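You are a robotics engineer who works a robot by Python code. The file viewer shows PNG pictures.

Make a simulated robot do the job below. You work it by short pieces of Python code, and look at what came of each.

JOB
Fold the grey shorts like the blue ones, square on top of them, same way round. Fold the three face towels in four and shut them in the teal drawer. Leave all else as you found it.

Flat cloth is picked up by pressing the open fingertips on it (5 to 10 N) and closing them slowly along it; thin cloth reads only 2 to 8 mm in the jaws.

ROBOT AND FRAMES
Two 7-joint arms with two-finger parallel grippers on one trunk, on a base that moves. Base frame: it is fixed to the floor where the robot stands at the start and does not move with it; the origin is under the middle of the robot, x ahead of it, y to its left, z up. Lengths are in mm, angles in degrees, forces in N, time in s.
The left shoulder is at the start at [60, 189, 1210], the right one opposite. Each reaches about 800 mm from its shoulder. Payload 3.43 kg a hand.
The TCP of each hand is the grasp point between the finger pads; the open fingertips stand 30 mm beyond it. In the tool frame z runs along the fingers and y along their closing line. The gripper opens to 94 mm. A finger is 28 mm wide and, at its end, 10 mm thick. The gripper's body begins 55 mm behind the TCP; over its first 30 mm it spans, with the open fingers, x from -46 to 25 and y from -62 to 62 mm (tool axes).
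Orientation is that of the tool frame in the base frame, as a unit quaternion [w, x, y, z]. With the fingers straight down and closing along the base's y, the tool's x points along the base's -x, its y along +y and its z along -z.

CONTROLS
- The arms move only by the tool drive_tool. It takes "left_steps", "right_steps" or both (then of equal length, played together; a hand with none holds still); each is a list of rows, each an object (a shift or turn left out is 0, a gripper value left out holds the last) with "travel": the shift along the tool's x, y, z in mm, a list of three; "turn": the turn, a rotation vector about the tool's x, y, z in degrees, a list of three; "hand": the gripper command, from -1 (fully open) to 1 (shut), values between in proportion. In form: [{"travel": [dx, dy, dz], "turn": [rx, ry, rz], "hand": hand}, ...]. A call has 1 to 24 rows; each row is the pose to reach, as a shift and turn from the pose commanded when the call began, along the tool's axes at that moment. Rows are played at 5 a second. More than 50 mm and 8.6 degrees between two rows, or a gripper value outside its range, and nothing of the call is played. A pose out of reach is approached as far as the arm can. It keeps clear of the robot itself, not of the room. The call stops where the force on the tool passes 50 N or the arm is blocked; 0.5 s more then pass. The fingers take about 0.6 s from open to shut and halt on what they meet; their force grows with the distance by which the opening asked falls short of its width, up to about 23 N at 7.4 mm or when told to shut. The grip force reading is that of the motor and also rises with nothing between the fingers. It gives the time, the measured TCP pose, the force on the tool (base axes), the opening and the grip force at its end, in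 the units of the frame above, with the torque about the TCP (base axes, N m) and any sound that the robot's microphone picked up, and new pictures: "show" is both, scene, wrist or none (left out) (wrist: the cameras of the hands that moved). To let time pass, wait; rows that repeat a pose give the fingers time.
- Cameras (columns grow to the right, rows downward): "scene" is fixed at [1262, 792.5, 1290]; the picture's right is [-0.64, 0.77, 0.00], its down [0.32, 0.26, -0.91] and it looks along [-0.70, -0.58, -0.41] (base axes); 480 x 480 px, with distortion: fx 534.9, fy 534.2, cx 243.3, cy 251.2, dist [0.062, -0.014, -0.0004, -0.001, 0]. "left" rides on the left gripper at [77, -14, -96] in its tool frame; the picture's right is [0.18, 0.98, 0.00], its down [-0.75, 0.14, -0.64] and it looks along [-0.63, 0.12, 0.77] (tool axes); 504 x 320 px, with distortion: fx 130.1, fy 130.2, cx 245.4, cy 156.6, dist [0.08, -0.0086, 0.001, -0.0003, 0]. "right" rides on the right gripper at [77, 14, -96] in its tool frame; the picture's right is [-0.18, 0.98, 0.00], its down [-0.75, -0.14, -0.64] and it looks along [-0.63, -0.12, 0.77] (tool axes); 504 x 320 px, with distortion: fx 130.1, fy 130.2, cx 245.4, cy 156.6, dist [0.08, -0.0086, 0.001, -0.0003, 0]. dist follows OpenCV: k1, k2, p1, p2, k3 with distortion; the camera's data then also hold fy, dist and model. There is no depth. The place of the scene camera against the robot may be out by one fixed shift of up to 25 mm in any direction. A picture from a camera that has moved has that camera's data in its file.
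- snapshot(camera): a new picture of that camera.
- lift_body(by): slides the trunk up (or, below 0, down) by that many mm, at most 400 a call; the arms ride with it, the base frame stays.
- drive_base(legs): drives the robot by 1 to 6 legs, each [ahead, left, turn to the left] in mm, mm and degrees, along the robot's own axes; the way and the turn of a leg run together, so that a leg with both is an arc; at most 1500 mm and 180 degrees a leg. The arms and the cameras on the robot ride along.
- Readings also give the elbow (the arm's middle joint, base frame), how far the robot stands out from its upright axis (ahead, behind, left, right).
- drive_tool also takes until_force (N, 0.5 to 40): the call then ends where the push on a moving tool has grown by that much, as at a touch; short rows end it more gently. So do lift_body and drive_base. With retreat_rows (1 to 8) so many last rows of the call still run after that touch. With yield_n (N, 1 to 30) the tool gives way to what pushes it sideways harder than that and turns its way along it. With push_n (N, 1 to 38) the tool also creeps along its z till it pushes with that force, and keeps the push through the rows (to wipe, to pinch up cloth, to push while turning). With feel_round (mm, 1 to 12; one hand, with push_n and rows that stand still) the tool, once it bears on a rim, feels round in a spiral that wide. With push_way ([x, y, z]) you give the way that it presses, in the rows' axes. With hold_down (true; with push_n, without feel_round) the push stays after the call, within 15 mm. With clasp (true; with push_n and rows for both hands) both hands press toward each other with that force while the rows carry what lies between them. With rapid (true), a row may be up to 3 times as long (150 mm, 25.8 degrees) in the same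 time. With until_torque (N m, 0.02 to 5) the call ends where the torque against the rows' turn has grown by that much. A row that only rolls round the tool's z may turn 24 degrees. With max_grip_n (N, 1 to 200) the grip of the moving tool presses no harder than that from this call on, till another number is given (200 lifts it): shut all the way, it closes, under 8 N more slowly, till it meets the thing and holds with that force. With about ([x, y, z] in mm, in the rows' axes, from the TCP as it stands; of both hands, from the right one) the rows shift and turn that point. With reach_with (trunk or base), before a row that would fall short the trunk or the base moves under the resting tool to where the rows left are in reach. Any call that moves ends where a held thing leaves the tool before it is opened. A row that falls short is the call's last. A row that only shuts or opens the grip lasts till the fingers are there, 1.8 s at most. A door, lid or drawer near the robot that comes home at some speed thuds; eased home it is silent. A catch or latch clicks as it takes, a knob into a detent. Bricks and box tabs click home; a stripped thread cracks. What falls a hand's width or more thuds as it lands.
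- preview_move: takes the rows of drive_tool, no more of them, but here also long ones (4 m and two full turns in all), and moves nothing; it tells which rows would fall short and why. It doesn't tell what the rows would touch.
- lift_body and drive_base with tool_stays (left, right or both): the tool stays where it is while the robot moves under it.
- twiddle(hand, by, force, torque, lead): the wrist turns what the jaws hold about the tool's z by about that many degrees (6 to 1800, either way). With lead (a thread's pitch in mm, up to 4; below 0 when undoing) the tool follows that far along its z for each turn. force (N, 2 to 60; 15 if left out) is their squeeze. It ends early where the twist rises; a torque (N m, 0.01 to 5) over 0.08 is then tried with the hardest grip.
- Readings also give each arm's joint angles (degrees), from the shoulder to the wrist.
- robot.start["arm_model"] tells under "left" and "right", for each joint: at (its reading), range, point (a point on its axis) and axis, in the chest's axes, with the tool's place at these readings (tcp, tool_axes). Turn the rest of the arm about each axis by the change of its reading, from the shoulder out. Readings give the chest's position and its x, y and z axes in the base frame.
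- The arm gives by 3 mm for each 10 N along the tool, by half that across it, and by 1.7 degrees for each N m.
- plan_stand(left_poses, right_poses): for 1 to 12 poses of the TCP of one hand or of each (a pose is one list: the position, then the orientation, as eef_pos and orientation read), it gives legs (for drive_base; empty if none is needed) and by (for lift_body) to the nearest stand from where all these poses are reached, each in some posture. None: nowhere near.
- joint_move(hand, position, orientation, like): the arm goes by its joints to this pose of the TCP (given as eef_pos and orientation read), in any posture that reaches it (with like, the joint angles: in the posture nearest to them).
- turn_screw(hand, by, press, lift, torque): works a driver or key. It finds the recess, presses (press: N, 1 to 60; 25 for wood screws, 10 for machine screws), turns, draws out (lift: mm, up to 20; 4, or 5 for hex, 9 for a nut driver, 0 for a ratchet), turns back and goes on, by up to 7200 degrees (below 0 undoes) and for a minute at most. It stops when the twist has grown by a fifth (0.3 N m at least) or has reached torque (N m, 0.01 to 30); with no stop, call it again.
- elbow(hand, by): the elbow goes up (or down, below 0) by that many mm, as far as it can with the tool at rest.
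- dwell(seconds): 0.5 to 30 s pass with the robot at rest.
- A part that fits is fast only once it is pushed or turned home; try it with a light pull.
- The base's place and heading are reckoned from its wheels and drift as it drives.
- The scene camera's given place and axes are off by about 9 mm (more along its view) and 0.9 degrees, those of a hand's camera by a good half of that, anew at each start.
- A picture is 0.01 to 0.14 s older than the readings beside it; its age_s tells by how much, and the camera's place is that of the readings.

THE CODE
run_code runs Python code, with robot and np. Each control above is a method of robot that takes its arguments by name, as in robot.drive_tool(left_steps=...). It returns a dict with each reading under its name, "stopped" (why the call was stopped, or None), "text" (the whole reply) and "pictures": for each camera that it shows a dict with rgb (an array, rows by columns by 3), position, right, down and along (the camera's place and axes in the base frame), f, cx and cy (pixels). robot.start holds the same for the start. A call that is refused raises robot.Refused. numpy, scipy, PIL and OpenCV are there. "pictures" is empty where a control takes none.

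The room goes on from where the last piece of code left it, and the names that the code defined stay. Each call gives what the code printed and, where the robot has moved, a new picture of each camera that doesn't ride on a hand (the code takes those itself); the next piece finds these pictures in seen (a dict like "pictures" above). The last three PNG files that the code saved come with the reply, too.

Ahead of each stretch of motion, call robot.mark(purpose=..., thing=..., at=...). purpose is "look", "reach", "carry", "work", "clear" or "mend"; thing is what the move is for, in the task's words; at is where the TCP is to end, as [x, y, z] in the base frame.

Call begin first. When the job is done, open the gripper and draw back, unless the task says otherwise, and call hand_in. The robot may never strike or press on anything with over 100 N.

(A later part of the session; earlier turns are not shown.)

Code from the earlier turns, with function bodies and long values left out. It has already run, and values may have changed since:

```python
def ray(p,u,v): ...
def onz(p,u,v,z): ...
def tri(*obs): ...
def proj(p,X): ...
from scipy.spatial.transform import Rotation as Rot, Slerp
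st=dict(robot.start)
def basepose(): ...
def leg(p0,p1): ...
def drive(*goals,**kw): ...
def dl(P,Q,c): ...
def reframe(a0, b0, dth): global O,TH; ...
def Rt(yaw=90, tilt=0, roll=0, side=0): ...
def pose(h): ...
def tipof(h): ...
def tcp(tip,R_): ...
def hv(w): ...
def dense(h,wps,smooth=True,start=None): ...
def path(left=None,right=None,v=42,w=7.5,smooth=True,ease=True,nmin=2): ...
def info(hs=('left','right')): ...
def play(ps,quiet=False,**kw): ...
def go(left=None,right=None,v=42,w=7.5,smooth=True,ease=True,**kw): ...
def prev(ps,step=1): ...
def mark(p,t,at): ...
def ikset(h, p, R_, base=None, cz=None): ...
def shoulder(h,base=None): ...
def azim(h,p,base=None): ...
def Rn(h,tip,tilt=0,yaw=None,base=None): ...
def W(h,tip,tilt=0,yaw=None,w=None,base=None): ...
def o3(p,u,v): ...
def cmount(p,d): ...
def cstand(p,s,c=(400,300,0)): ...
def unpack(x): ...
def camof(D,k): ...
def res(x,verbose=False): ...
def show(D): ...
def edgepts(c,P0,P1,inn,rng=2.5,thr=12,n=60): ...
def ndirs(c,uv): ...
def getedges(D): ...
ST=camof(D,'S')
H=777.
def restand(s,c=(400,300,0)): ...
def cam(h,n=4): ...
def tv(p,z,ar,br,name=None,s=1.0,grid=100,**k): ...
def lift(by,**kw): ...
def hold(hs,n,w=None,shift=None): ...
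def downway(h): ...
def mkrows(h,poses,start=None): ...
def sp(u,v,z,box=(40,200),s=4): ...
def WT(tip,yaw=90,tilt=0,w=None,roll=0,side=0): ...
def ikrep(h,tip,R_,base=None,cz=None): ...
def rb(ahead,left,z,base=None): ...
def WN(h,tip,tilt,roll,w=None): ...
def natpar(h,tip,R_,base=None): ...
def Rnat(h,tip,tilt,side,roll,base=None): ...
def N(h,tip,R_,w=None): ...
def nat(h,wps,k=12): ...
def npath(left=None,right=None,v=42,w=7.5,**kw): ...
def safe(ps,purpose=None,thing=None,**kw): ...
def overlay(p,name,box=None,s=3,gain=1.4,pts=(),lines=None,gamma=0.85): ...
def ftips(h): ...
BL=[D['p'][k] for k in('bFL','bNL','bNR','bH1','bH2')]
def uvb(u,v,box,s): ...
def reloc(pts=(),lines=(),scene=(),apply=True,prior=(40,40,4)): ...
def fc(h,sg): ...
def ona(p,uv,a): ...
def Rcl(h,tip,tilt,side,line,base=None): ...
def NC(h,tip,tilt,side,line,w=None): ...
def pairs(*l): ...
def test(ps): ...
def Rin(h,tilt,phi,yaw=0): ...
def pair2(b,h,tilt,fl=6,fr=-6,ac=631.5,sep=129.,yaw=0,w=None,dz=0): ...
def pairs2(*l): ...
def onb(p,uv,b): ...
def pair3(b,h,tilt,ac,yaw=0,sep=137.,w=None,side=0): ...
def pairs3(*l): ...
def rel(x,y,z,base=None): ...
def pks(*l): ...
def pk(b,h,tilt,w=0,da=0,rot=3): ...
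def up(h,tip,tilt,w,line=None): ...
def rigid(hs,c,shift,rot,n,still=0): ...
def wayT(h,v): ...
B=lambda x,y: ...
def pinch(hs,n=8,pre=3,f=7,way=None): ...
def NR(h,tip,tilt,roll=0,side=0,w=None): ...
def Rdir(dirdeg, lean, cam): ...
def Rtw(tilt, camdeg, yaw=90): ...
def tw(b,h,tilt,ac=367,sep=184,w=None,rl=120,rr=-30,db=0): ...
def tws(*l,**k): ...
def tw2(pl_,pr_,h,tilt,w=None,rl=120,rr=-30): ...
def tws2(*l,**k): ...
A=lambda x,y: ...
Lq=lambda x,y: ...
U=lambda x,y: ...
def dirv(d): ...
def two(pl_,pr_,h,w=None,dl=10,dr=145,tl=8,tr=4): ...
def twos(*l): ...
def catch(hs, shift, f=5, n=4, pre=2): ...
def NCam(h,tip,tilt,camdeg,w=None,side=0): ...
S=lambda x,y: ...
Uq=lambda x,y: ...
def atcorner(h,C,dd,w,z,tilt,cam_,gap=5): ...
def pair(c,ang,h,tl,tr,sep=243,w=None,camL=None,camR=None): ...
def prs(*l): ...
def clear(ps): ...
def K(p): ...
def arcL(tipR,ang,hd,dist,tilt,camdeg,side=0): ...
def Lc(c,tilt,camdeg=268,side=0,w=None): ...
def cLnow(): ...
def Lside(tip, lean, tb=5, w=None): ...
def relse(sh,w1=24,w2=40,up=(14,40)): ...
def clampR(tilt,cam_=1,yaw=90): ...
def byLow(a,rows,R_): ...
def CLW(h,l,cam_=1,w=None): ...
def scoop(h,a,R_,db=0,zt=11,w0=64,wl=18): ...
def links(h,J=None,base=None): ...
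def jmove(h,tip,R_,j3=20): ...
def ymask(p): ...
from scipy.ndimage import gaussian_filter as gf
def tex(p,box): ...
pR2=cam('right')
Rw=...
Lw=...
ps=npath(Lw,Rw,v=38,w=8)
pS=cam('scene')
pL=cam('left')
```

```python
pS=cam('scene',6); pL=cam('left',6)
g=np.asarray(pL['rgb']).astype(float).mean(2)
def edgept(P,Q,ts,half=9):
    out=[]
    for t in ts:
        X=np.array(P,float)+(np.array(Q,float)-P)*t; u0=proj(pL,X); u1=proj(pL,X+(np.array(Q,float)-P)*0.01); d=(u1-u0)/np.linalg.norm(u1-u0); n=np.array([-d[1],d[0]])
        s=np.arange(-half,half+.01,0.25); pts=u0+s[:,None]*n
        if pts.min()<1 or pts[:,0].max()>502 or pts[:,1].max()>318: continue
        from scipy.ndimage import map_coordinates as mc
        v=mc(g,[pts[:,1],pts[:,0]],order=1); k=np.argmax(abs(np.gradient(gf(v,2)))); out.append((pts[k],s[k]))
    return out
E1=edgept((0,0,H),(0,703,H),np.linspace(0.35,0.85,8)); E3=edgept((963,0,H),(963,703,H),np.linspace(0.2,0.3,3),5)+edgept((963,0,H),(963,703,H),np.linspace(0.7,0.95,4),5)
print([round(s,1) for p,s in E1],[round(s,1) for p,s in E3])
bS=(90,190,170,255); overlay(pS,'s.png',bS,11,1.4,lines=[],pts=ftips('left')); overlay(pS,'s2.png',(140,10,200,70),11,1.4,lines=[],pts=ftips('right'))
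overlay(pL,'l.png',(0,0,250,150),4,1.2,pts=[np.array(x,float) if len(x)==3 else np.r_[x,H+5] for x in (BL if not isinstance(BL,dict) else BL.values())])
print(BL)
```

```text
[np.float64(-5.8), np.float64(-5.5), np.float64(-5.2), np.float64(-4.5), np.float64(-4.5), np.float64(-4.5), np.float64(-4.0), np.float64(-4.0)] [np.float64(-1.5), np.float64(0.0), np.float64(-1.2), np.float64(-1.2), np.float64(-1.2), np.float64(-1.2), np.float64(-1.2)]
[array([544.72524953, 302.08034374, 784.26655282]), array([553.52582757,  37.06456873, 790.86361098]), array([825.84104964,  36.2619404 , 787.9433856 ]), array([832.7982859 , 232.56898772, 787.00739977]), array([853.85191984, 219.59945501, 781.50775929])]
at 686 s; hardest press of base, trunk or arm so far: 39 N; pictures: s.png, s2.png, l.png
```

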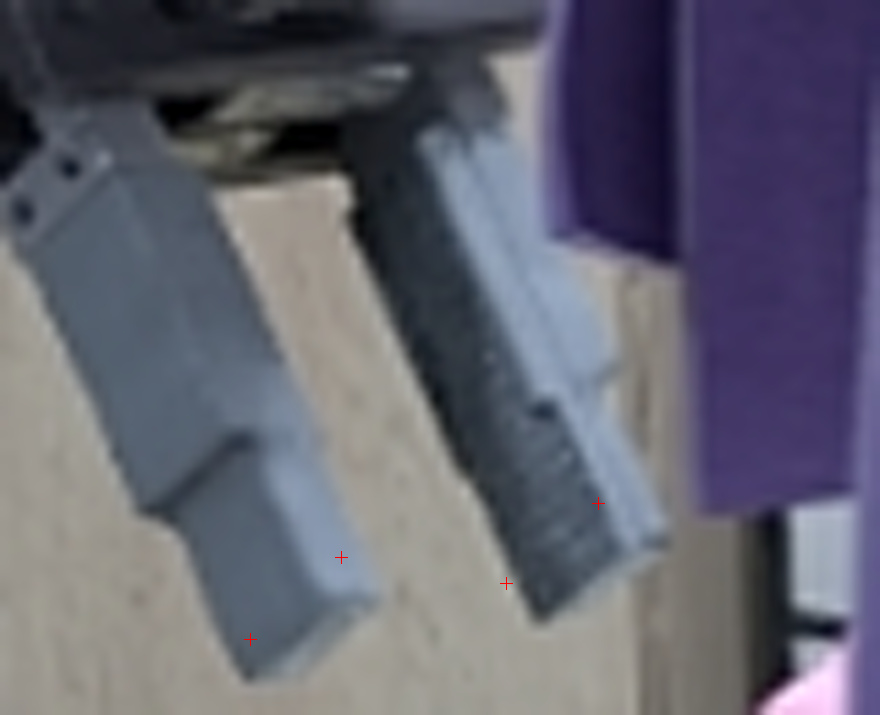

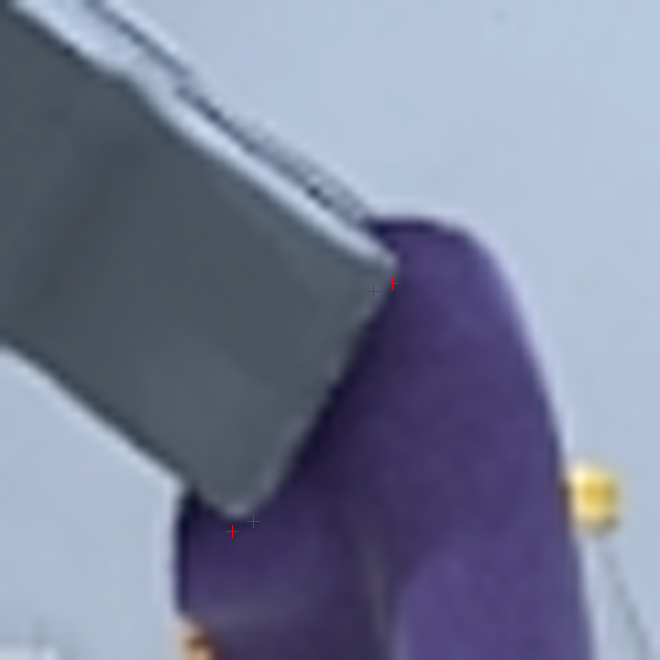

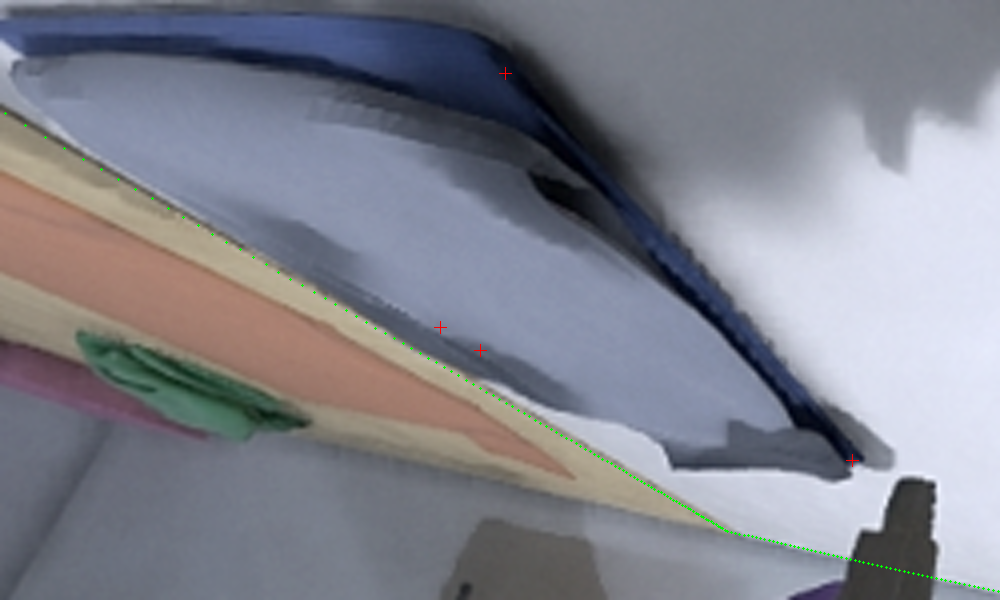

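```python
tl,tr_=tipof('left'),tipof('right')
sc=[(proj(ST,tl)+[4.8,1.0],tl),(proj(ST,tr_)+[-0.5,-1.5],tr_)]
s_,c_=reloc(lines=[(pL,np.array([p for p,s in E1]),(0,0,H),(0,703,H)),(pL,np.array([p for p,s in E3]),(963,0,H),(963,703,H))],scene=sc,apply=False)
s_,c_=reloc(scene=sc,apply=False)
print(ST['right'],ST['down'])
```

```text
reloc [-15.9    8.27  -3.03] rms 0.55 max 1.6
reloc [-17.46   3.87  -2.33] rms 0.56 max 1.3
[-0.37460345  0.92696105  0.01951752] [ 0.37350018  0.17013686 -0.9119105 ]
at 686 s; hardest press of base, trunk or arm so far: 39 N; pictures: none, as the robot has not moved
```

```python
restand([-3,10,-1.3],c_); print(basepose().round(1)); info()
Rw=[NCam('right',(478,262,1190),52,286),NCam('right',(470,280,1148),48,285),NCam('right',(462,250,1108),42,284),NCam('right',(455,212,1080),36,283)]
ps=npath(None,Rw,v=24,w=7); safe(ps,'work','purple face towel')
robot.dwell(seconds=0.6)
pS=cam('scene'); pL=cam('left'); pR=cam('right')
overlay(pS,'s.png',(80,160,260,410),4,1.7,lines=[],pts=ftips('left')+ftips('right'))
overlay(pL,'l.png',(130,0,380,220),4,1.3); overlay(pR,'r.png',None,2,1.2)
```

```text
[ 461.9 -357.8   88.8]
left tip [348.8  58.3 915. ] z [ 0.31  0.61 -0.73] F [-0.1 -0.1  0.8] w 43.7 g 0.1 J [1, 52, 44, 106, -20, -63, 0]
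right tip [ 485.5  220.8 1235.7] z [-0.25  0.79 -0.56] F [-1.8 -0.6 -0.2] w 3.6 g 23.4 J [-19, 13, 26, 102, 2, -18, 1]
rows 10 t 690.8 stopped None ["right joints allow a turn about the tool's z of: [320.0, -340.0]", 'hardest press of base, trunk or arm so far: 39 N', 'stops so far: 1'] chest z 1304.4
right tip [ 453.9  211.1 1079.6] z [-0.21  0.55 -0.81] F [-1.3 -0.1 -0.1] w 3.7 g 22.8 J [-22, 34, 27, 88, -1, -5, 11]
at 692 s; hardest press of base, trunk or arm so far: 39 N; pictures: scene, s.png, l.png, r.png
```

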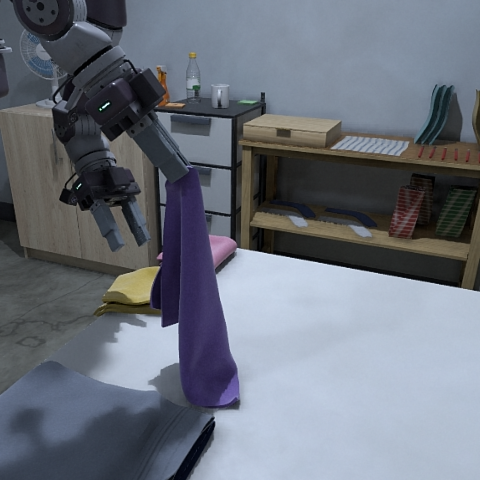

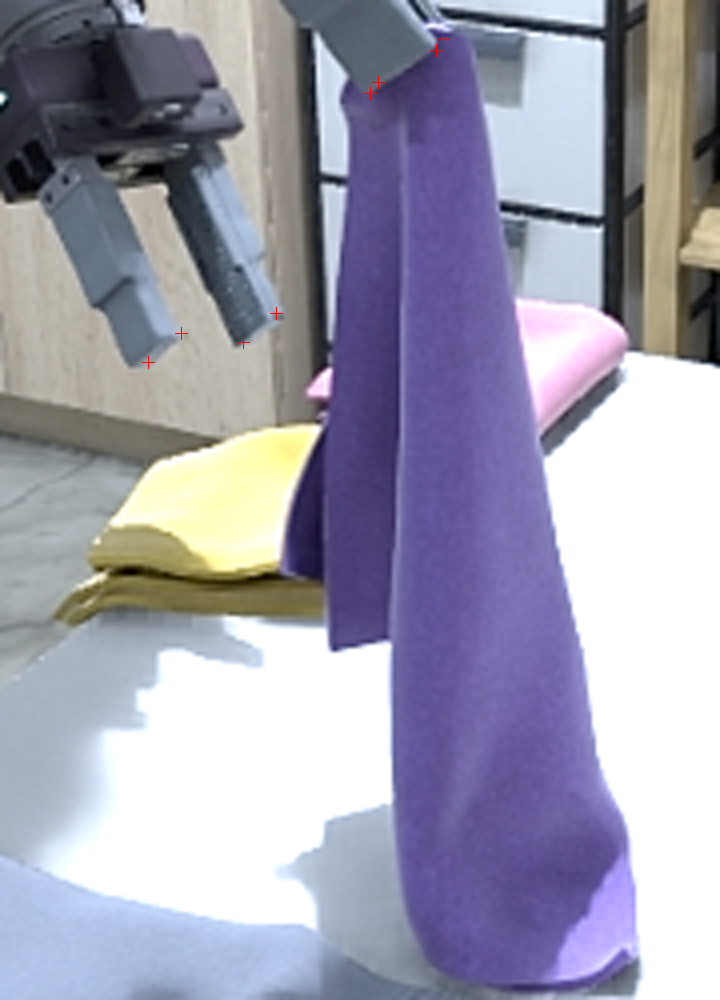

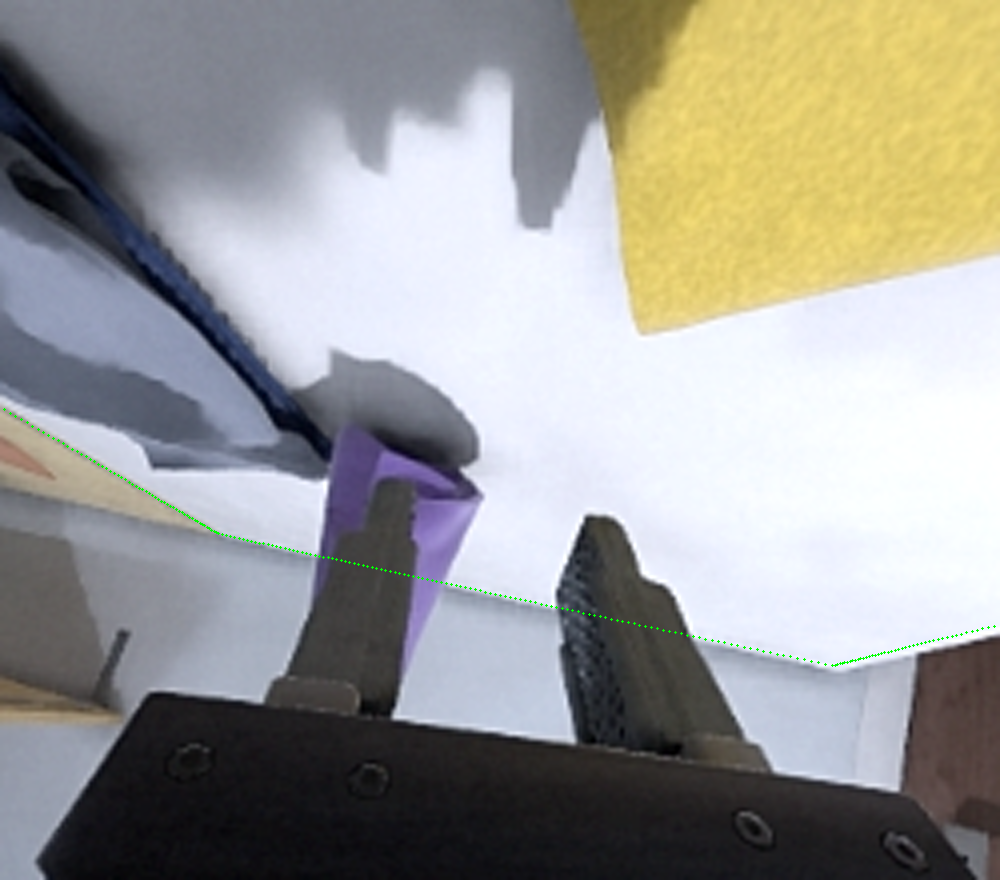

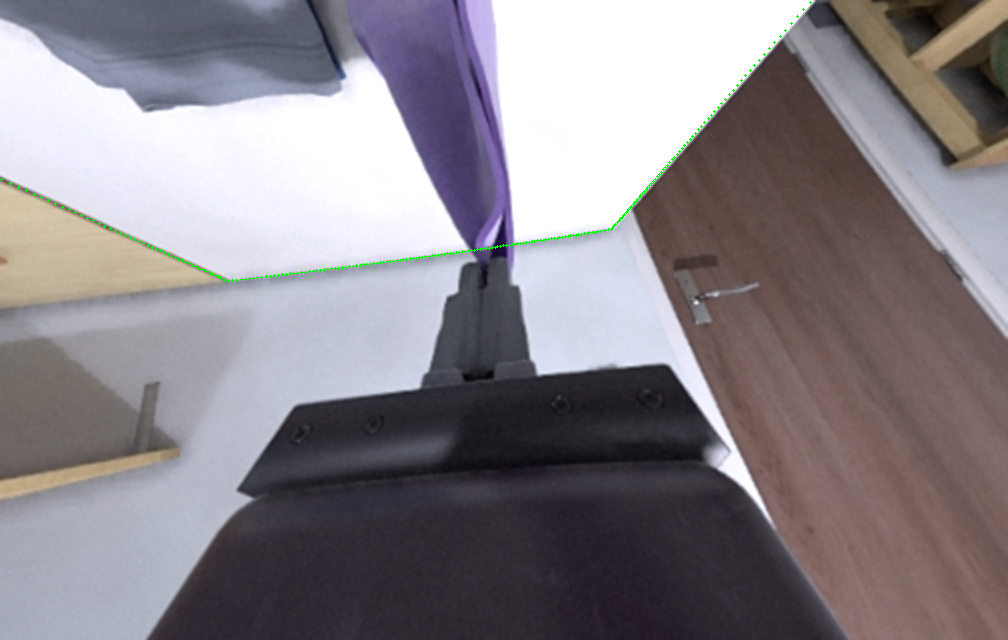

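```python
pS=cam('scene',6); pL=cam('left',6); pR=cam('right',6)
bS=(135,250,215,345); bL=(200,95,270,175)
overlay(pS,'s.png',bS,10,2.0,lines=[]); overlay(pL,'l.png',bL,12,1.3,lines=[]); overlay(pR,'r.png',(160,0,290,145),7,1.2,lines=[])
for a_,b_ in [((330,650),(380,455)),((282,570),(483,495)),((330,650),(483,495)),((282,570),(380,455))]:
    X,e=tri((pS,*uvb(*a_,(80,160),4)),(pL,*uvb(*b_,(130,0),4))); print(X,e,np.linalg.norm(X-tipof('right')).round())
```

```text
[441.9 165.3 842. ] [0.7, 0.7] 242.0
[386.3 127.1 855.4] [19.9, 19.9] 249.0
[399.1 159.8 837.5] [25.0, 25.0] 254.0
[423.8 132.9 858.8] [0.9, 0.9] 236.0
at 692 s; hardest press of base, trunk or arm so far: 39 N; pictures: s.png, l.png, r.png
```

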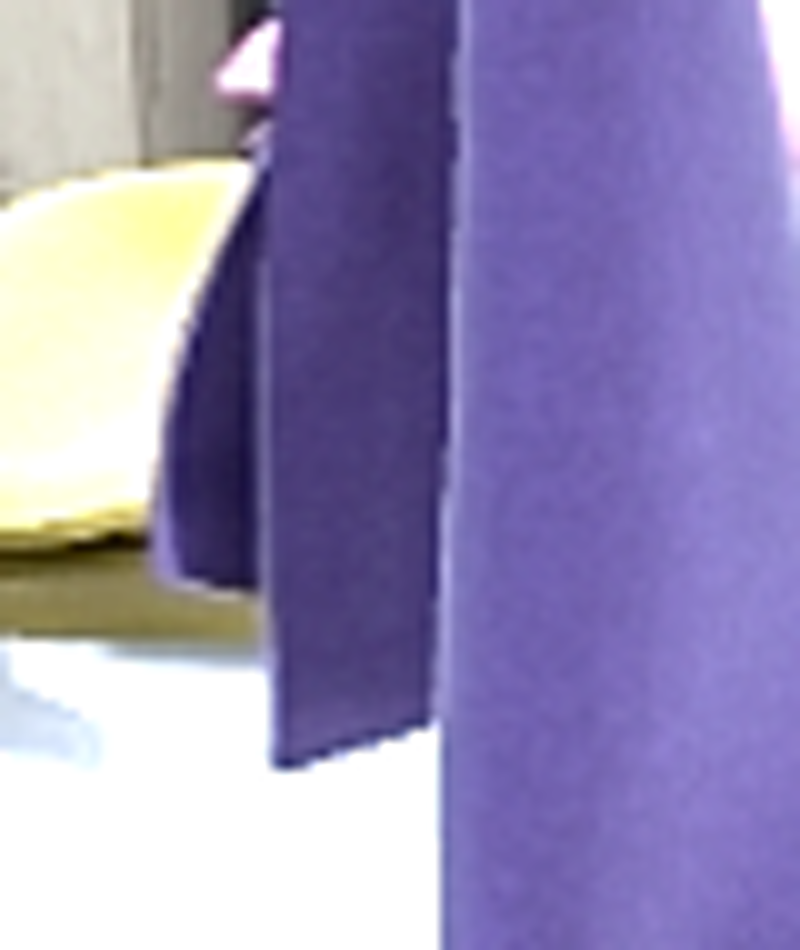

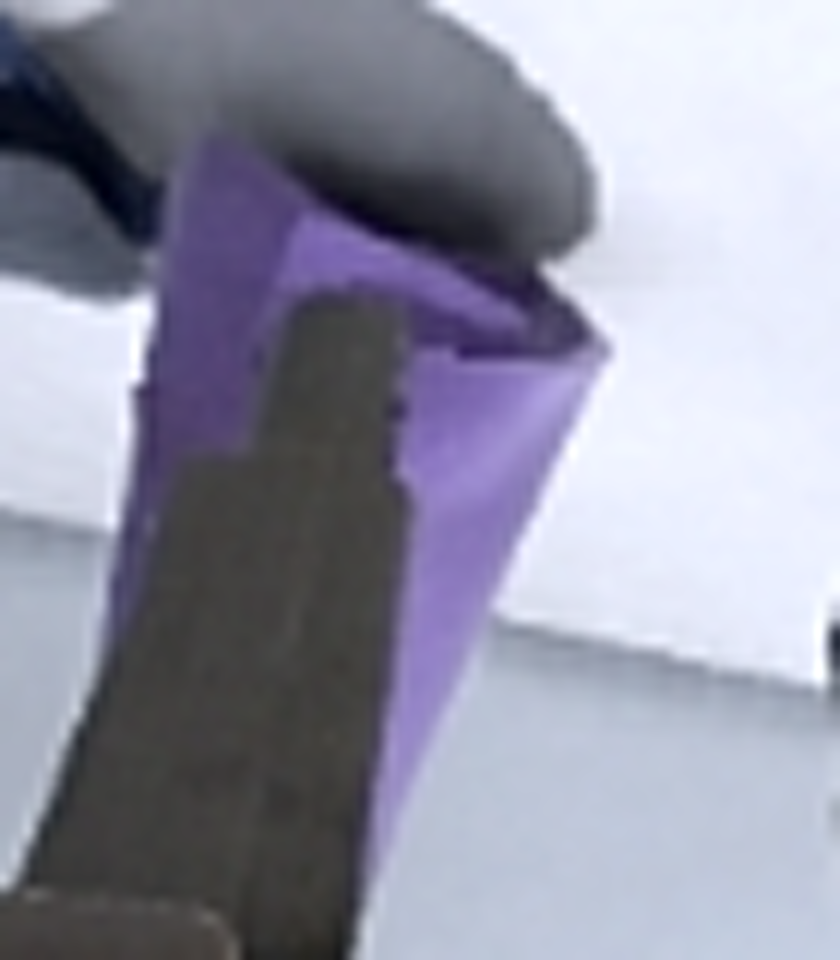

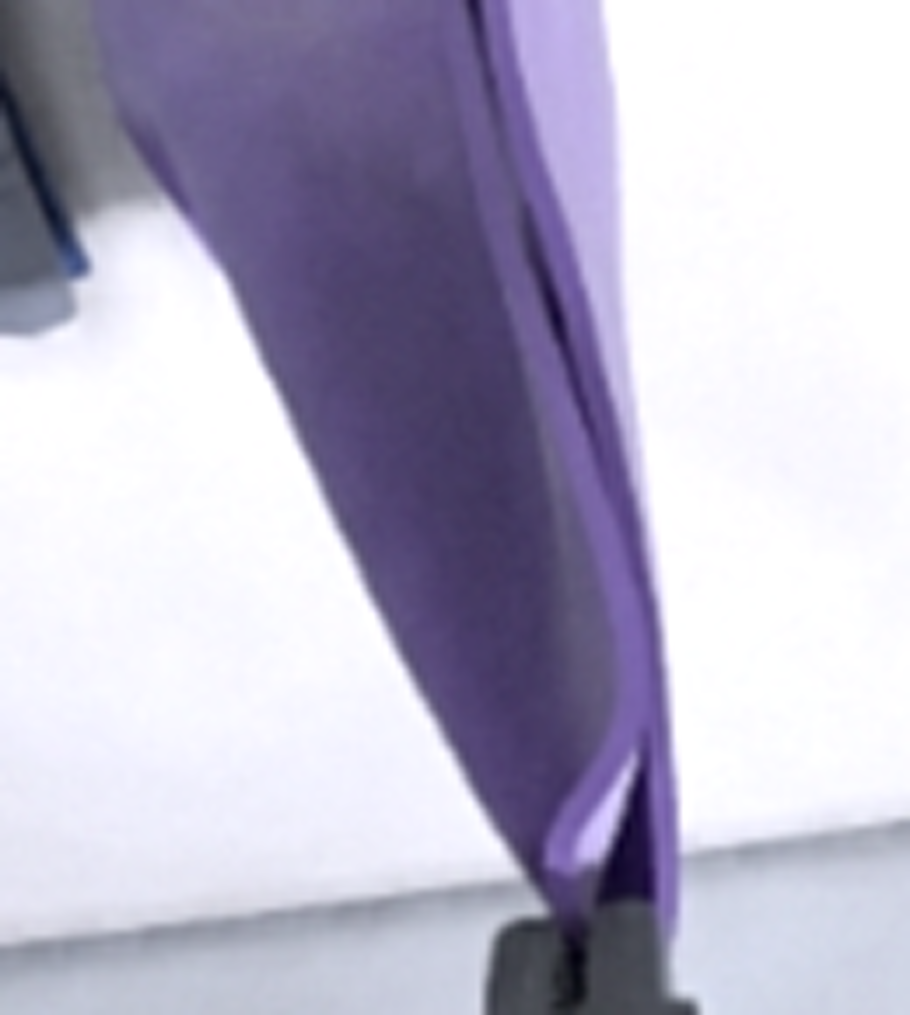

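```python
for nm,uv,z in [('c1',(305,215),842),('f1 mid',(420,260),838),('f1 fold',(530,330),835),('f2 fold',(610,350),838),('f2 mid',(500,358),845),('f2',(410,350),850),('cone near',(215,128),795),('cone',(540,265),810)]:
    print(nm,onz(pL,*uvb(*uv,bL,12),z).round())
o,d=ray(pS,*uvb(165,580,bS,10)); Q=[o+d*(z-o[2])/d[2] for z in (835,845,855,865,875)]; print(np.round(Q))
o,d=ray(pS,*uvb(435,722,bS,10)); Q2=[o+d*(z-o[2])/d[2] for z in (825,835,845,855)]; print(np.round(Q2))
overlay(pL,'l.png',bL,12,1.3,lines=[],pts=Q+Q2)
```

```text
c1 [439. 162. 842.]
f1 mid [424. 180. 838.]
f1 fold [409. 209. 835.]
f2 fold [391. 205. 838.]
f2 mid [411. 202. 845.]
f2 [426. 193. 850.]
cone near [498. 224. 795.]
cone [418. 232. 810.]
[[402. 121. 835.]
 [416. 130. 845.]
 [431. 139. 855.]
 [445. 149. 865.]
 [460. 158. 875.]]
[[408. 173. 825.]
 [422. 181. 835.]
 [437. 189. 845.]
 [451. 197. 855.]]
at 692 s; hardest press of base, trunk or arm so far: 39 N; pictures: l.png
```

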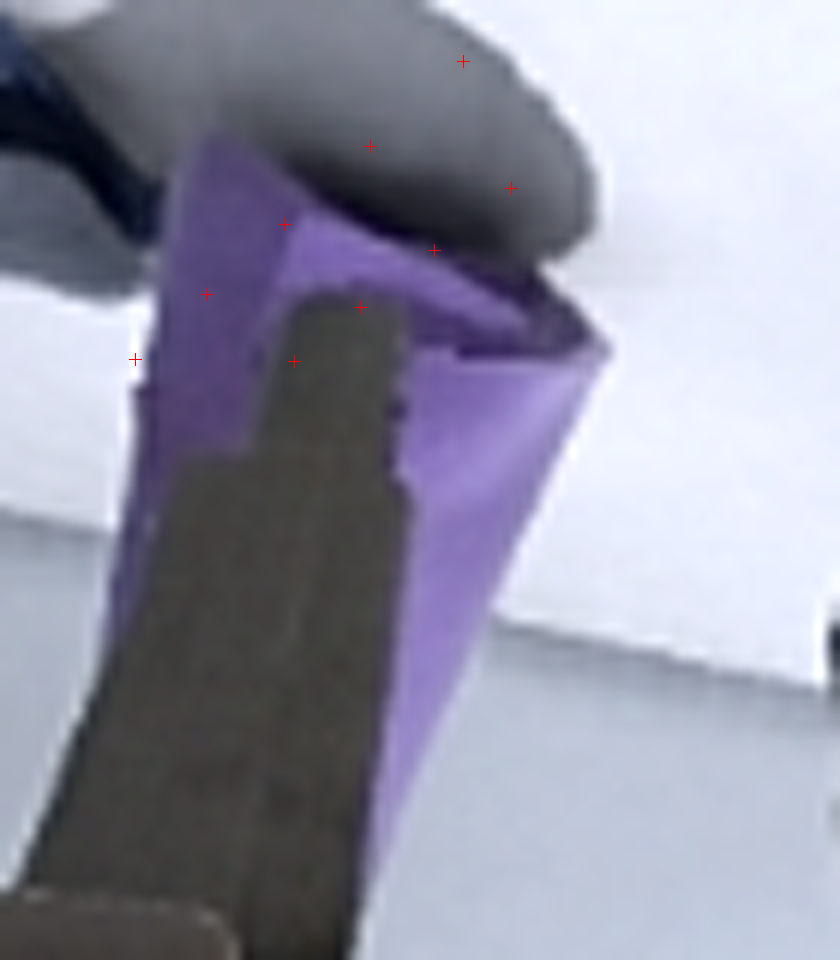

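```python
Dp=np.array([442,165,842.])
Rg=Rt(118,60,0); zg=Rg.apply([0,0,1]); tg=Dp-Rg.apply([2,0,-20.])
pre=tg-zg*58
Lw=[N('left',np.array([420,70,895.]),Rt(92,50,0),36),N('left',pre,Rg,32)]
ps=npath(Lw,None,v=36,w=8); print(pre.round(),len(ps['left']),test(ps),ikrep('left',pre,Rg))
o=ikset('left',tcp(pre,Rg),Rg)
for J in o[::6]: print(J.round(),links('left',J)[2:].tolist())
print(np.round([p+R_.apply([77,-14,-96]) for p,R_,g in ps['left']][::2]))
```

```text
[457. 137. 863.] 8 every row is in reach j1 -47 j2 74..106 j5 -87..-79 j6 -59..-57 j7 6..21
[ -47.   74.   54.   35.   93.   57. -159.] [[237.0, 1.0, -78.0], [317.0, -84.0, -325.0]]
[ -47.   82.   26.   62.   99.   58. -169.] [[263.0, -27.0, -63.0], [317.0, -84.0, -325.0]]
[ -47.   92.    6.   76.  101.   59. -173.] [[274.0, -38.0, -59.0], [317.0, -84.0, -325.0]]
[ -47.  100.  -12.   87.  101.   59. -174.] [[277.0, -41.0, -58.0], [317.0, -84.0, -325.0]]
[[336. -81. 952.]
 [415. -80. 926.]
 [478. -57. 899.]
 [527.  -4. 868.]]
at 692 s; hardest press of base, trunk or arm so far: 39 N; pictures: scene
```

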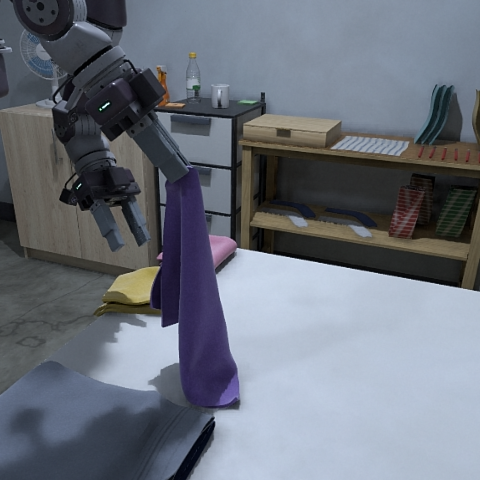

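```python
Lw=[N('left',np.array([410,95,893.]),Rt(88,49,0),36),N('left',pre+[0,-4,2],Rg,32)]
ps=npath(Lw,None,v=34,w=8); safe(ps,'reach','purple face towel'); print(links('left'))
pS=cam('scene'); pL=cam('left')
bS=(85,230,215,365); bL=(180,60,310,200)
overlay(pS,'s.png',bS,7,1.8,lines=[],pts=[Dp]+ftips('left')); overlay(pL,'l.png',bL,7,1.3,lines=[],pts=[Dp,tg])
```

```text
rows 8 t 694.7 stopped None ["left joints allow a turn about the tool's z of: [160.0, -190.0]", 'hardest press of base, trunk or arm so far: 39 N', 'stops so far: 1'] chest z 1304.2
left tip [457.2 132.4 864.7] z [-0.41  0.77 -0.5 ] F [-0.7 -0.4  1.3] w 31.7 g 0.0 J [-47, 84, 22, 67, 80, -59, -9]
[[  60.  189.    0.]
 [ 168.   74.   17.]
 [ 267.  -30.  -58.]
 [ 316.  -82. -322.]]
at 695 s; hardest press of base, trunk or arm so far: 39 N; pictures: scene, s.png, l.png
```

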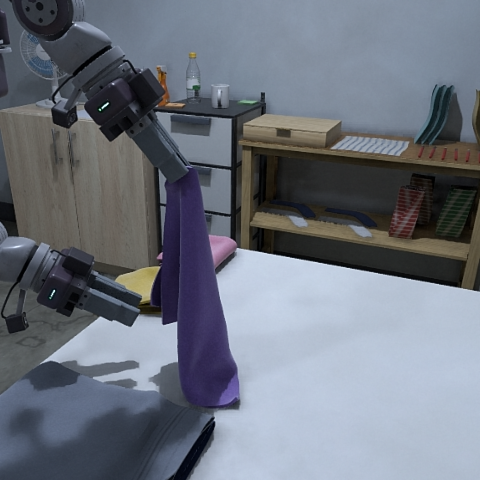

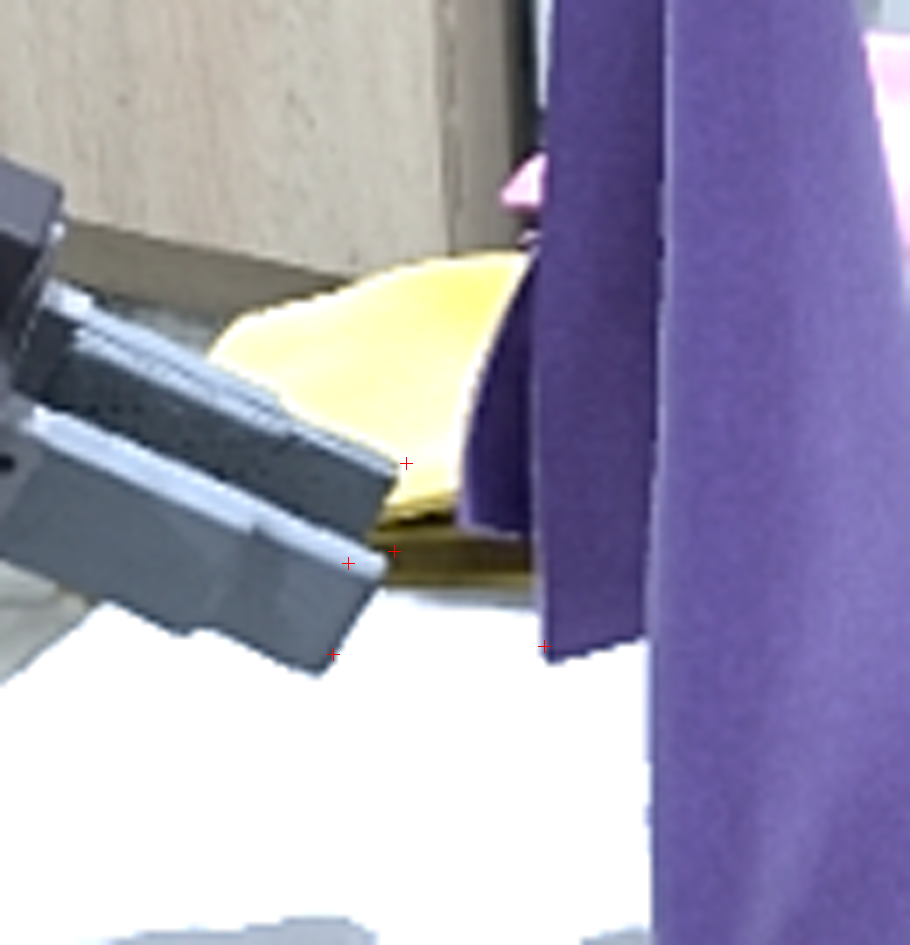

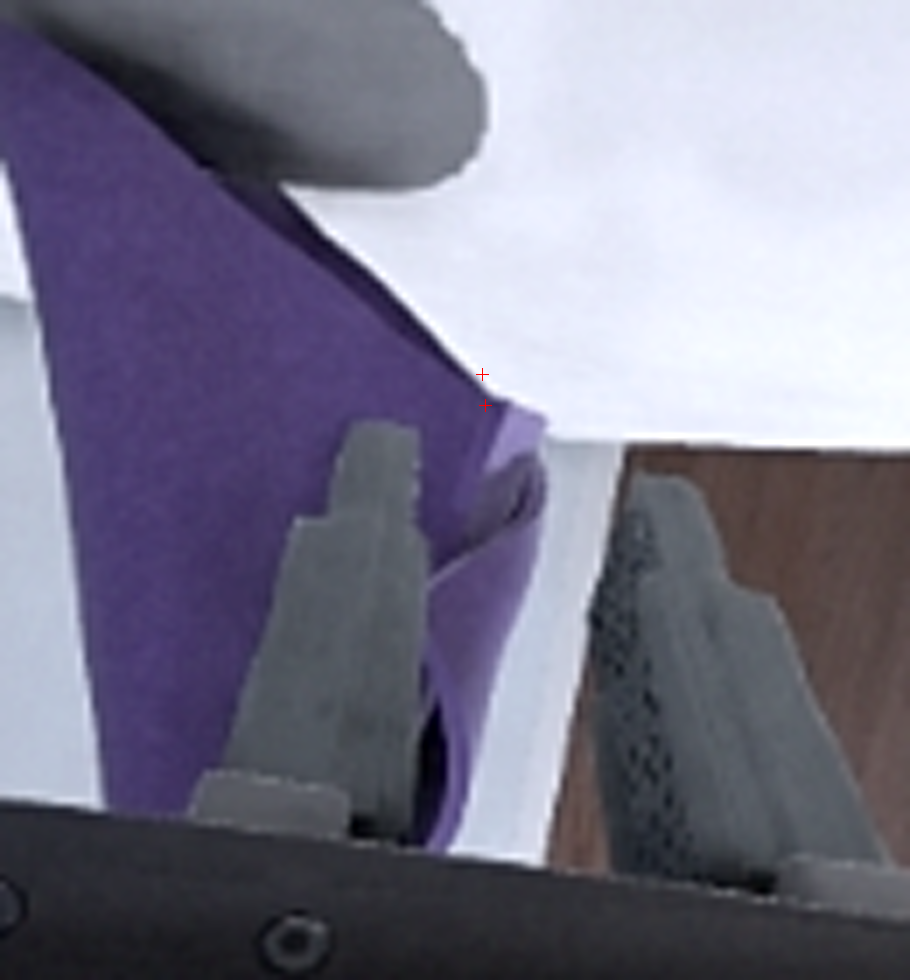

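```python
p_,R_=pose('left'); t0=tipof('left')
for nm,a_,b_ in [('c1',(548,662),(505,403)),('c1 alt',(548,662),(480,475)),('c2',(462,525),(425,590)),('f1 edge up',(536,540),(450,560)),('f2 bottom',(528,535),(490,548)),('f1 bottom',(645,640),(540,420))]:
    X,e=tri((pS,*uvb(a_[0]+10,a_[1]-10,bS,7)),(pL,*uvb(*b_,bL,7))); print(nm,X,e,R_.inv().apply(X-t0).round())
overlay(pL,'l.png',(230,105,275,175),14,1.6,lines=[])
```

```text
c1 [437.7 165.9 839.5] [1.2, 1.2] [ 3.  2. 46.]
c1 alt [442.2 168.6 849.2] [6.6, 6.6] [-6. -4. 42.]
c2 [453.9 156.2 878.2] [0.5, 0.5] [-23.  -8.  13.]
f1 edge up [442.8 167.3 872.1] [0.2, 0.2] [-25.  -4.  29.]
f2 bottom [437.1 161.9 868.7] [0.1, 0.1] [-21.   4.  29.]
f1 bottom [418.7 179.4 838.5] [1.8, 1.8] [-7. 12. 65.]
at 695 s; hardest press of base, trunk or arm so far: 39 N; pictures: l.png
```

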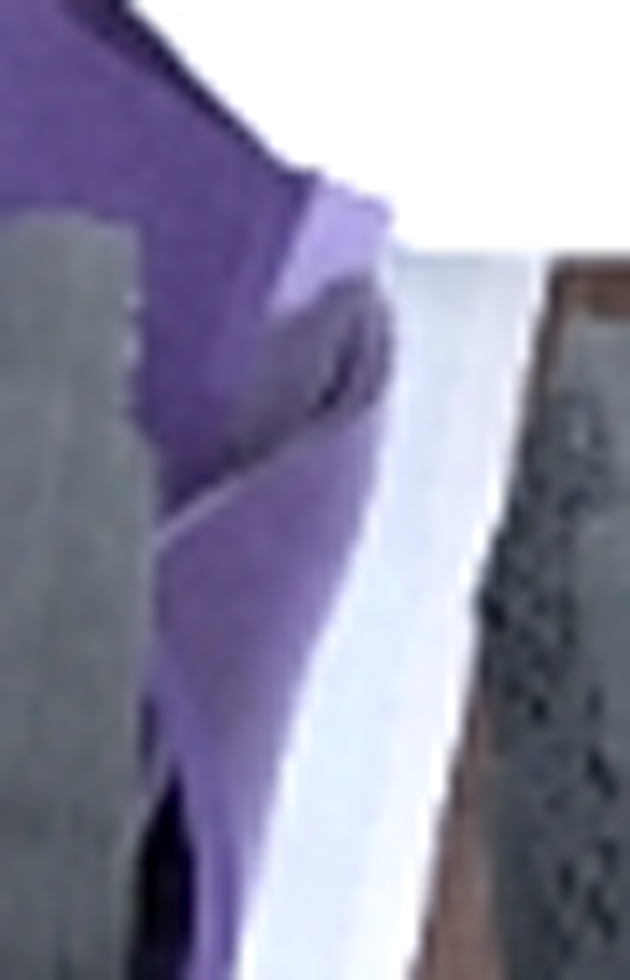

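```python
s=np.array([-1.5,3.5,66])
rows=[(s*[0.3,0.6,0.22],34),(s*[0.7,1,0.55],34),(s*[1,1,0.85],32),(s,18),(s,0)]
ps={'left':[(p_+R_.apply(x),R_,hv(w)) for x,w in rows]}
safe(ps,'reach','purple face towel')
pS=cam('scene'); pL=cam('left')
overlay(pS,'s.png',bS,7,1.8,lines=[]); overlay(pL,'l.png',bL,7,1.4,lines=[])
CL=np.array([4.5,0,-20.]); c0=cLnow(); print(c0,np.linalg.norm(c0-tipof('right')))
```

```text
rows 5 t 696.4 stopped None ["left joints allow a turn about the tool's z of: [160.0, -210.0]", 'hardest press of base, trunk or arm so far: 39 N', 'stops so far: 1'] chest z 1304.2
left tip [426.8 182.3 833.3] z [-0.41  0.76 -0.5 ] F [-0.5 -0.5  1. ] w 2.7 g 22.8 J [-38, 93, 18, 57, 75, -56, -14]
[435.96384323 165.00514027 839.40160711] 246.06239591806883
at 697 s; hardest press of base, trunk or arm so far: 39 N; pictures: scene, s.png, l.png
```

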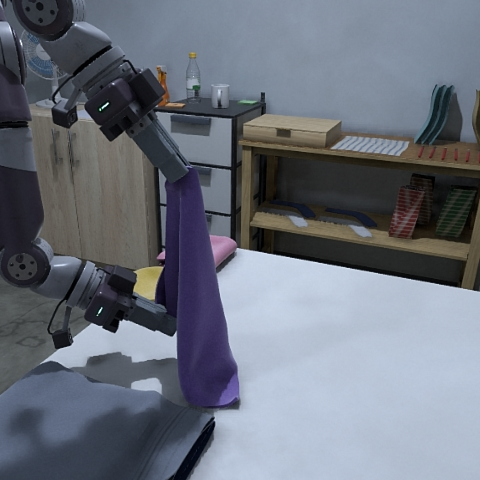

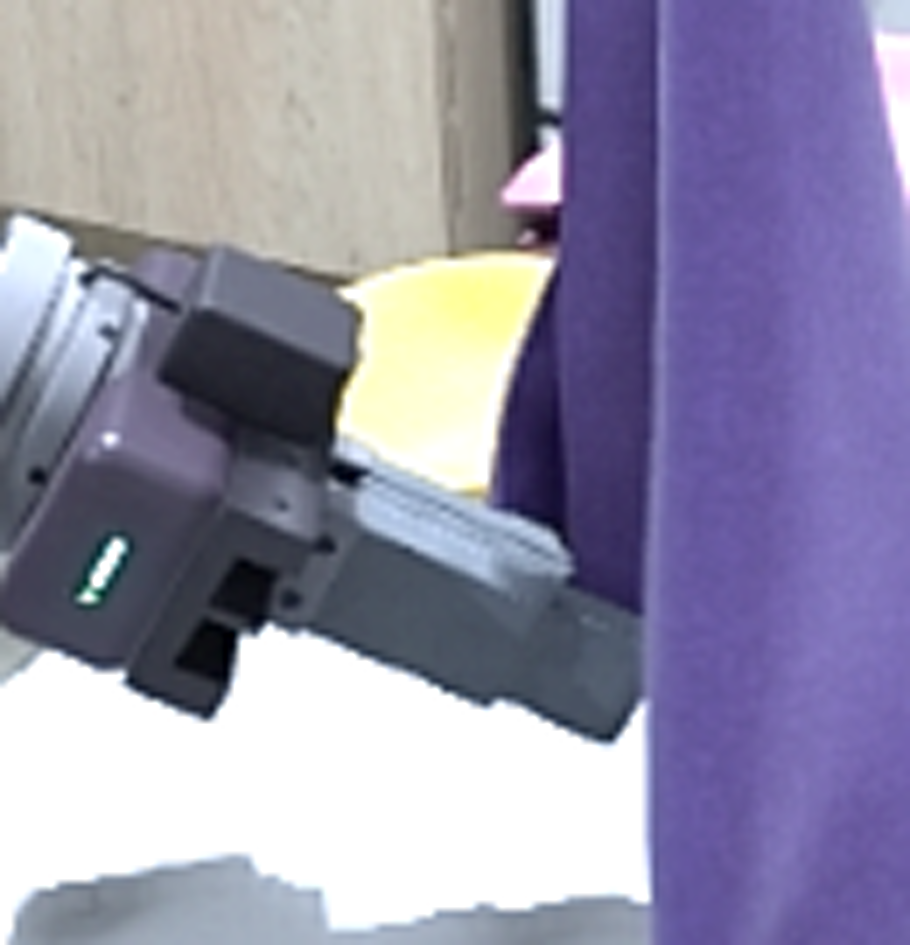

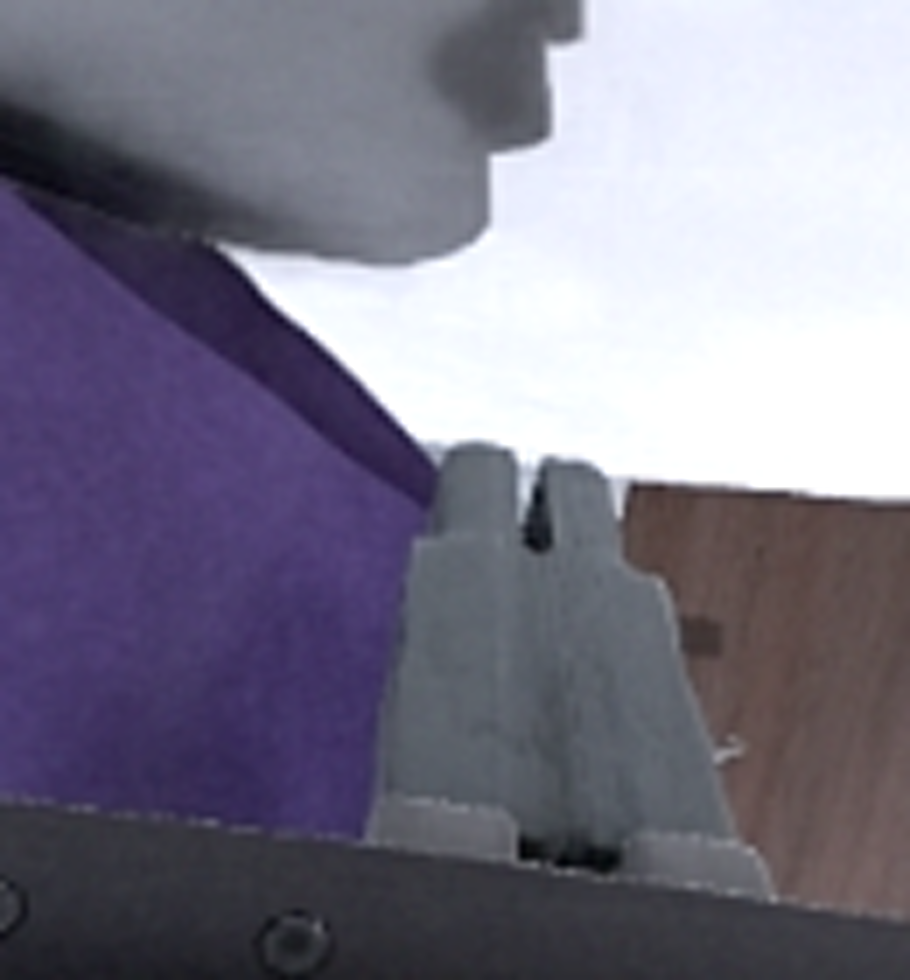

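```python
CL=np.array([2,0,-14.]); c0=cLnow(); d0=np.linalg.norm(c0-tipof('right')); print(c0,d0,natpar('left',tipof('left'),pose('left')[1]))
TR=[(466,213,1081),(482,214,1074),(498,214,1062),(508,214,1054)]
Lw=[arcL(TR[0],30,262,240,45,286,32),arcL(TR[1],52,268,238,41,278,18),arcL(TR[2],74,270,236,35,272,6),arcL(TR[3],89,270,236,29,268,0)]
Rw=[NCam('right',TR[0],37,290),NCam('right',TR[1],38,299),NCam('right',TR[2],38,308),NCam('right',TR[3],38,316)]
ps=npath(Lw,Rw,v=28,w=7)
print(len(ps['left']),clear(ps),test(ps))
print([round(float(np.linalg.norm(l[0]+l[1].apply(CL+[0,0,30])-r[0]-r[1].apply([0,0,30])))) for l,r in zip(ps['left'],ps['right'])])
for p,R_,g in ps['left'][::2]:
    o=ikset('left',p,R_); J=o[np.argmin(abs(o[:,2]-30))]; print(J[:4].round(),links('left',J)[2:].tolist())
```

```text
[432.92541302 170.6900812  838.56531261] 246.1167553305553 (np.float64(50.370029667772684), np.float64(38.35396079610481), np.float64(-27.476851390462365))
13 180.83193832080747 every row is in reach
[244, 242, 241, 240, 239, 239, 238, 237, 237, 236, 235, 236, 236]
[-40.  86.  31.  52.] [[280.0, 6.0, -88.0], [348.0, -51.0, -346.0]]
[-44.  76.  30.  73.] [[275.0, -16.0, -42.0], [302.0, -42.0, -312.0]]
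[-47.  69.  29.  92.] [[267.0, -30.0, 2.0], [261.0, -23.0, -271.0]]
[-47.  60.  30. 106.] [[262.0, -28.0, 46.0], [234.0, 2.0, -224.0]]
[-45.  50.  29. 118.] [[260.0, -12.0, 100.0], [227.0, 21.0, -169.0]]
[-42.  36.  29. 125.] [[248.0, 21.0, 164.0], [238.0, 30.0, -109.0]]
[-39.  24.  31. 125.] [[226.0, 54.0, 209.0], [256.0, 29.0, -61.0]]
at 697 s; hardest press of base, trunk or arm so far: 39 N; pictures: scene
```

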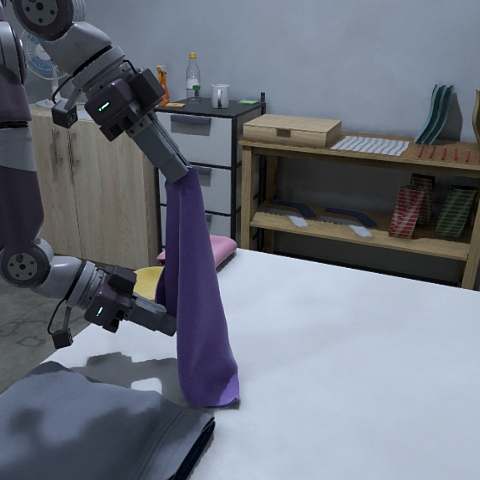

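```python
import inspect,time
info(); print(basepose(), st['chest position'])
for i in range(0,len(ps['left']),2):
    l=ps['left'][i]; r_=ps['right'][i]
    print(i,(l[0]+l[1].apply([0,0,30])).round(),l[1].apply([0,0,1]).round(2),l[1].apply([1,0,0]).round(2),'|',(r_[0]+r_[1].apply([0,0,30])).round(),r_[1].apply([0,0,1]).round(2))
p=cam('scene',1)
```

```text
left tip [426.8 182.3 833.3] z [-0.41  0.76 -0.5 ] F [-0.5 -0.5  1. ] w 2.7 g 22.8 J [-38, 93, 18, 57, 75, -56, -14]
right tip [ 454.7  211.8 1080.2] z [-0.21  0.55 -0.81] F [-1.6 -0.2 -0.2] w 3.7 g 23.0 J [-22, 34, 27, 88, -2, -5, 11]
[ 461.98003358 -357.72933835   88.75838442] [996.6, -213.7, 1304.2]
0 [429. 169. 838.] [-0.39  0.76 -0.52] [ 0.21 -0.47 -0.86] | [ 456.  212. 1081.] [-0.21  0.55 -0.81]
2 [441. 122. 858.] [-0.3   0.76 -0.58] [ 0.14 -0.56 -0.82] | [ 463.  213. 1081.] [-0.21  0.56 -0.8 ]
4 [456.  79. 883.] [-0.15  0.75 -0.64] [ 0.15 -0.63 -0.77] | [ 471.  213. 1080.] [-0.2   0.57 -0.79]
6 [474.  42. 914.] [ 0.04  0.7  -0.71] [ 0.24 -0.7  -0.68] | [ 481.  214. 1075.] [-0.19  0.58 -0.79]
8 [491.  11. 954.] [ 0.19  0.6  -0.77] [ 0.24 -0.79 -0.56] | [ 491.  214. 1068.] [-0.18  0.59 -0.79]
10 [ 505.   -8. 1001.] [ 0.29  0.47 -0.83] [ 0.17 -0.88 -0.44] | [ 501.  214. 1060.] [-0.17  0.59 -0.79]
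12 [ 512.  -15. 1038.] [ 0.31  0.37 -0.87] [ 0.09 -0.93 -0.36] | [ 508.  214. 1054.] [-0.17  0.59 -0.79]
at 697 s; hardest press of base, trunk or arm so far: 39 N; pictures: none, as the robot has not moved
```

```python
n_=len(ps['left'])
bump=[np.array([0,28*np.sin(np.pi*(i+1)/n_)**1.0,0]) for i in range(n_)]
ps2={h:[(x[0]+d,x[1],x[2]) for x,d in zip(ps[h],bump)] for h in ps}
bp=basepose()
for x in ps2['left']:
    Wp=x[0]-x[1].apply([0,0,205.]); l=Rot.from_euler('z',-bp[2],degrees=True).apply(Wp-[bp[0],bp[1],st['chest position'][2]]); print(l.round(),end=' ')
print(); print(test(ps2), clear(ps2))
print([round(float(np.linalg.norm((l[0]+l[1].apply([0,0,30])+l[1].apply(CL))-(r_[0]+r_[1].apply([0,0,30]))))) for l,r_ in zip(ps2['left'],ps2['right'])])
p=cam('scene',4); overlay(p,'s.png',s=2,gain=1.2)
pl=cam('left',2); overlay(pl,'l.png',s=2,gain=1.2,lines=[])
pr=cam('right',2); overlay(pr,'r.png',s=2,gain=1.2,lines=[])
```

```text
[ 355.  -51. -345.] [ 338.  -47. -329.] [ 320.  -41. -311.] [ 304.  -34. -292.] [ 287.  -23. -270.] [ 273.  -10. -248.] [ 262.    3. -223.] [ 254.   14. -197.] [ 250.   22. -168.] [ 248.   28. -139.] [ 251.   31. -108.] [255.  30. -77.] [256.  29. -60.] 
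every row is in reach 180.83193832080747
[244, 242, 241, 240, 239, 239, 238, 237, 237, 236, 235, 236, 236]
at 697 s; hardest press of base, trunk or arm so far: 39 N; pictures: scene, s.png, l.png, r.png
```

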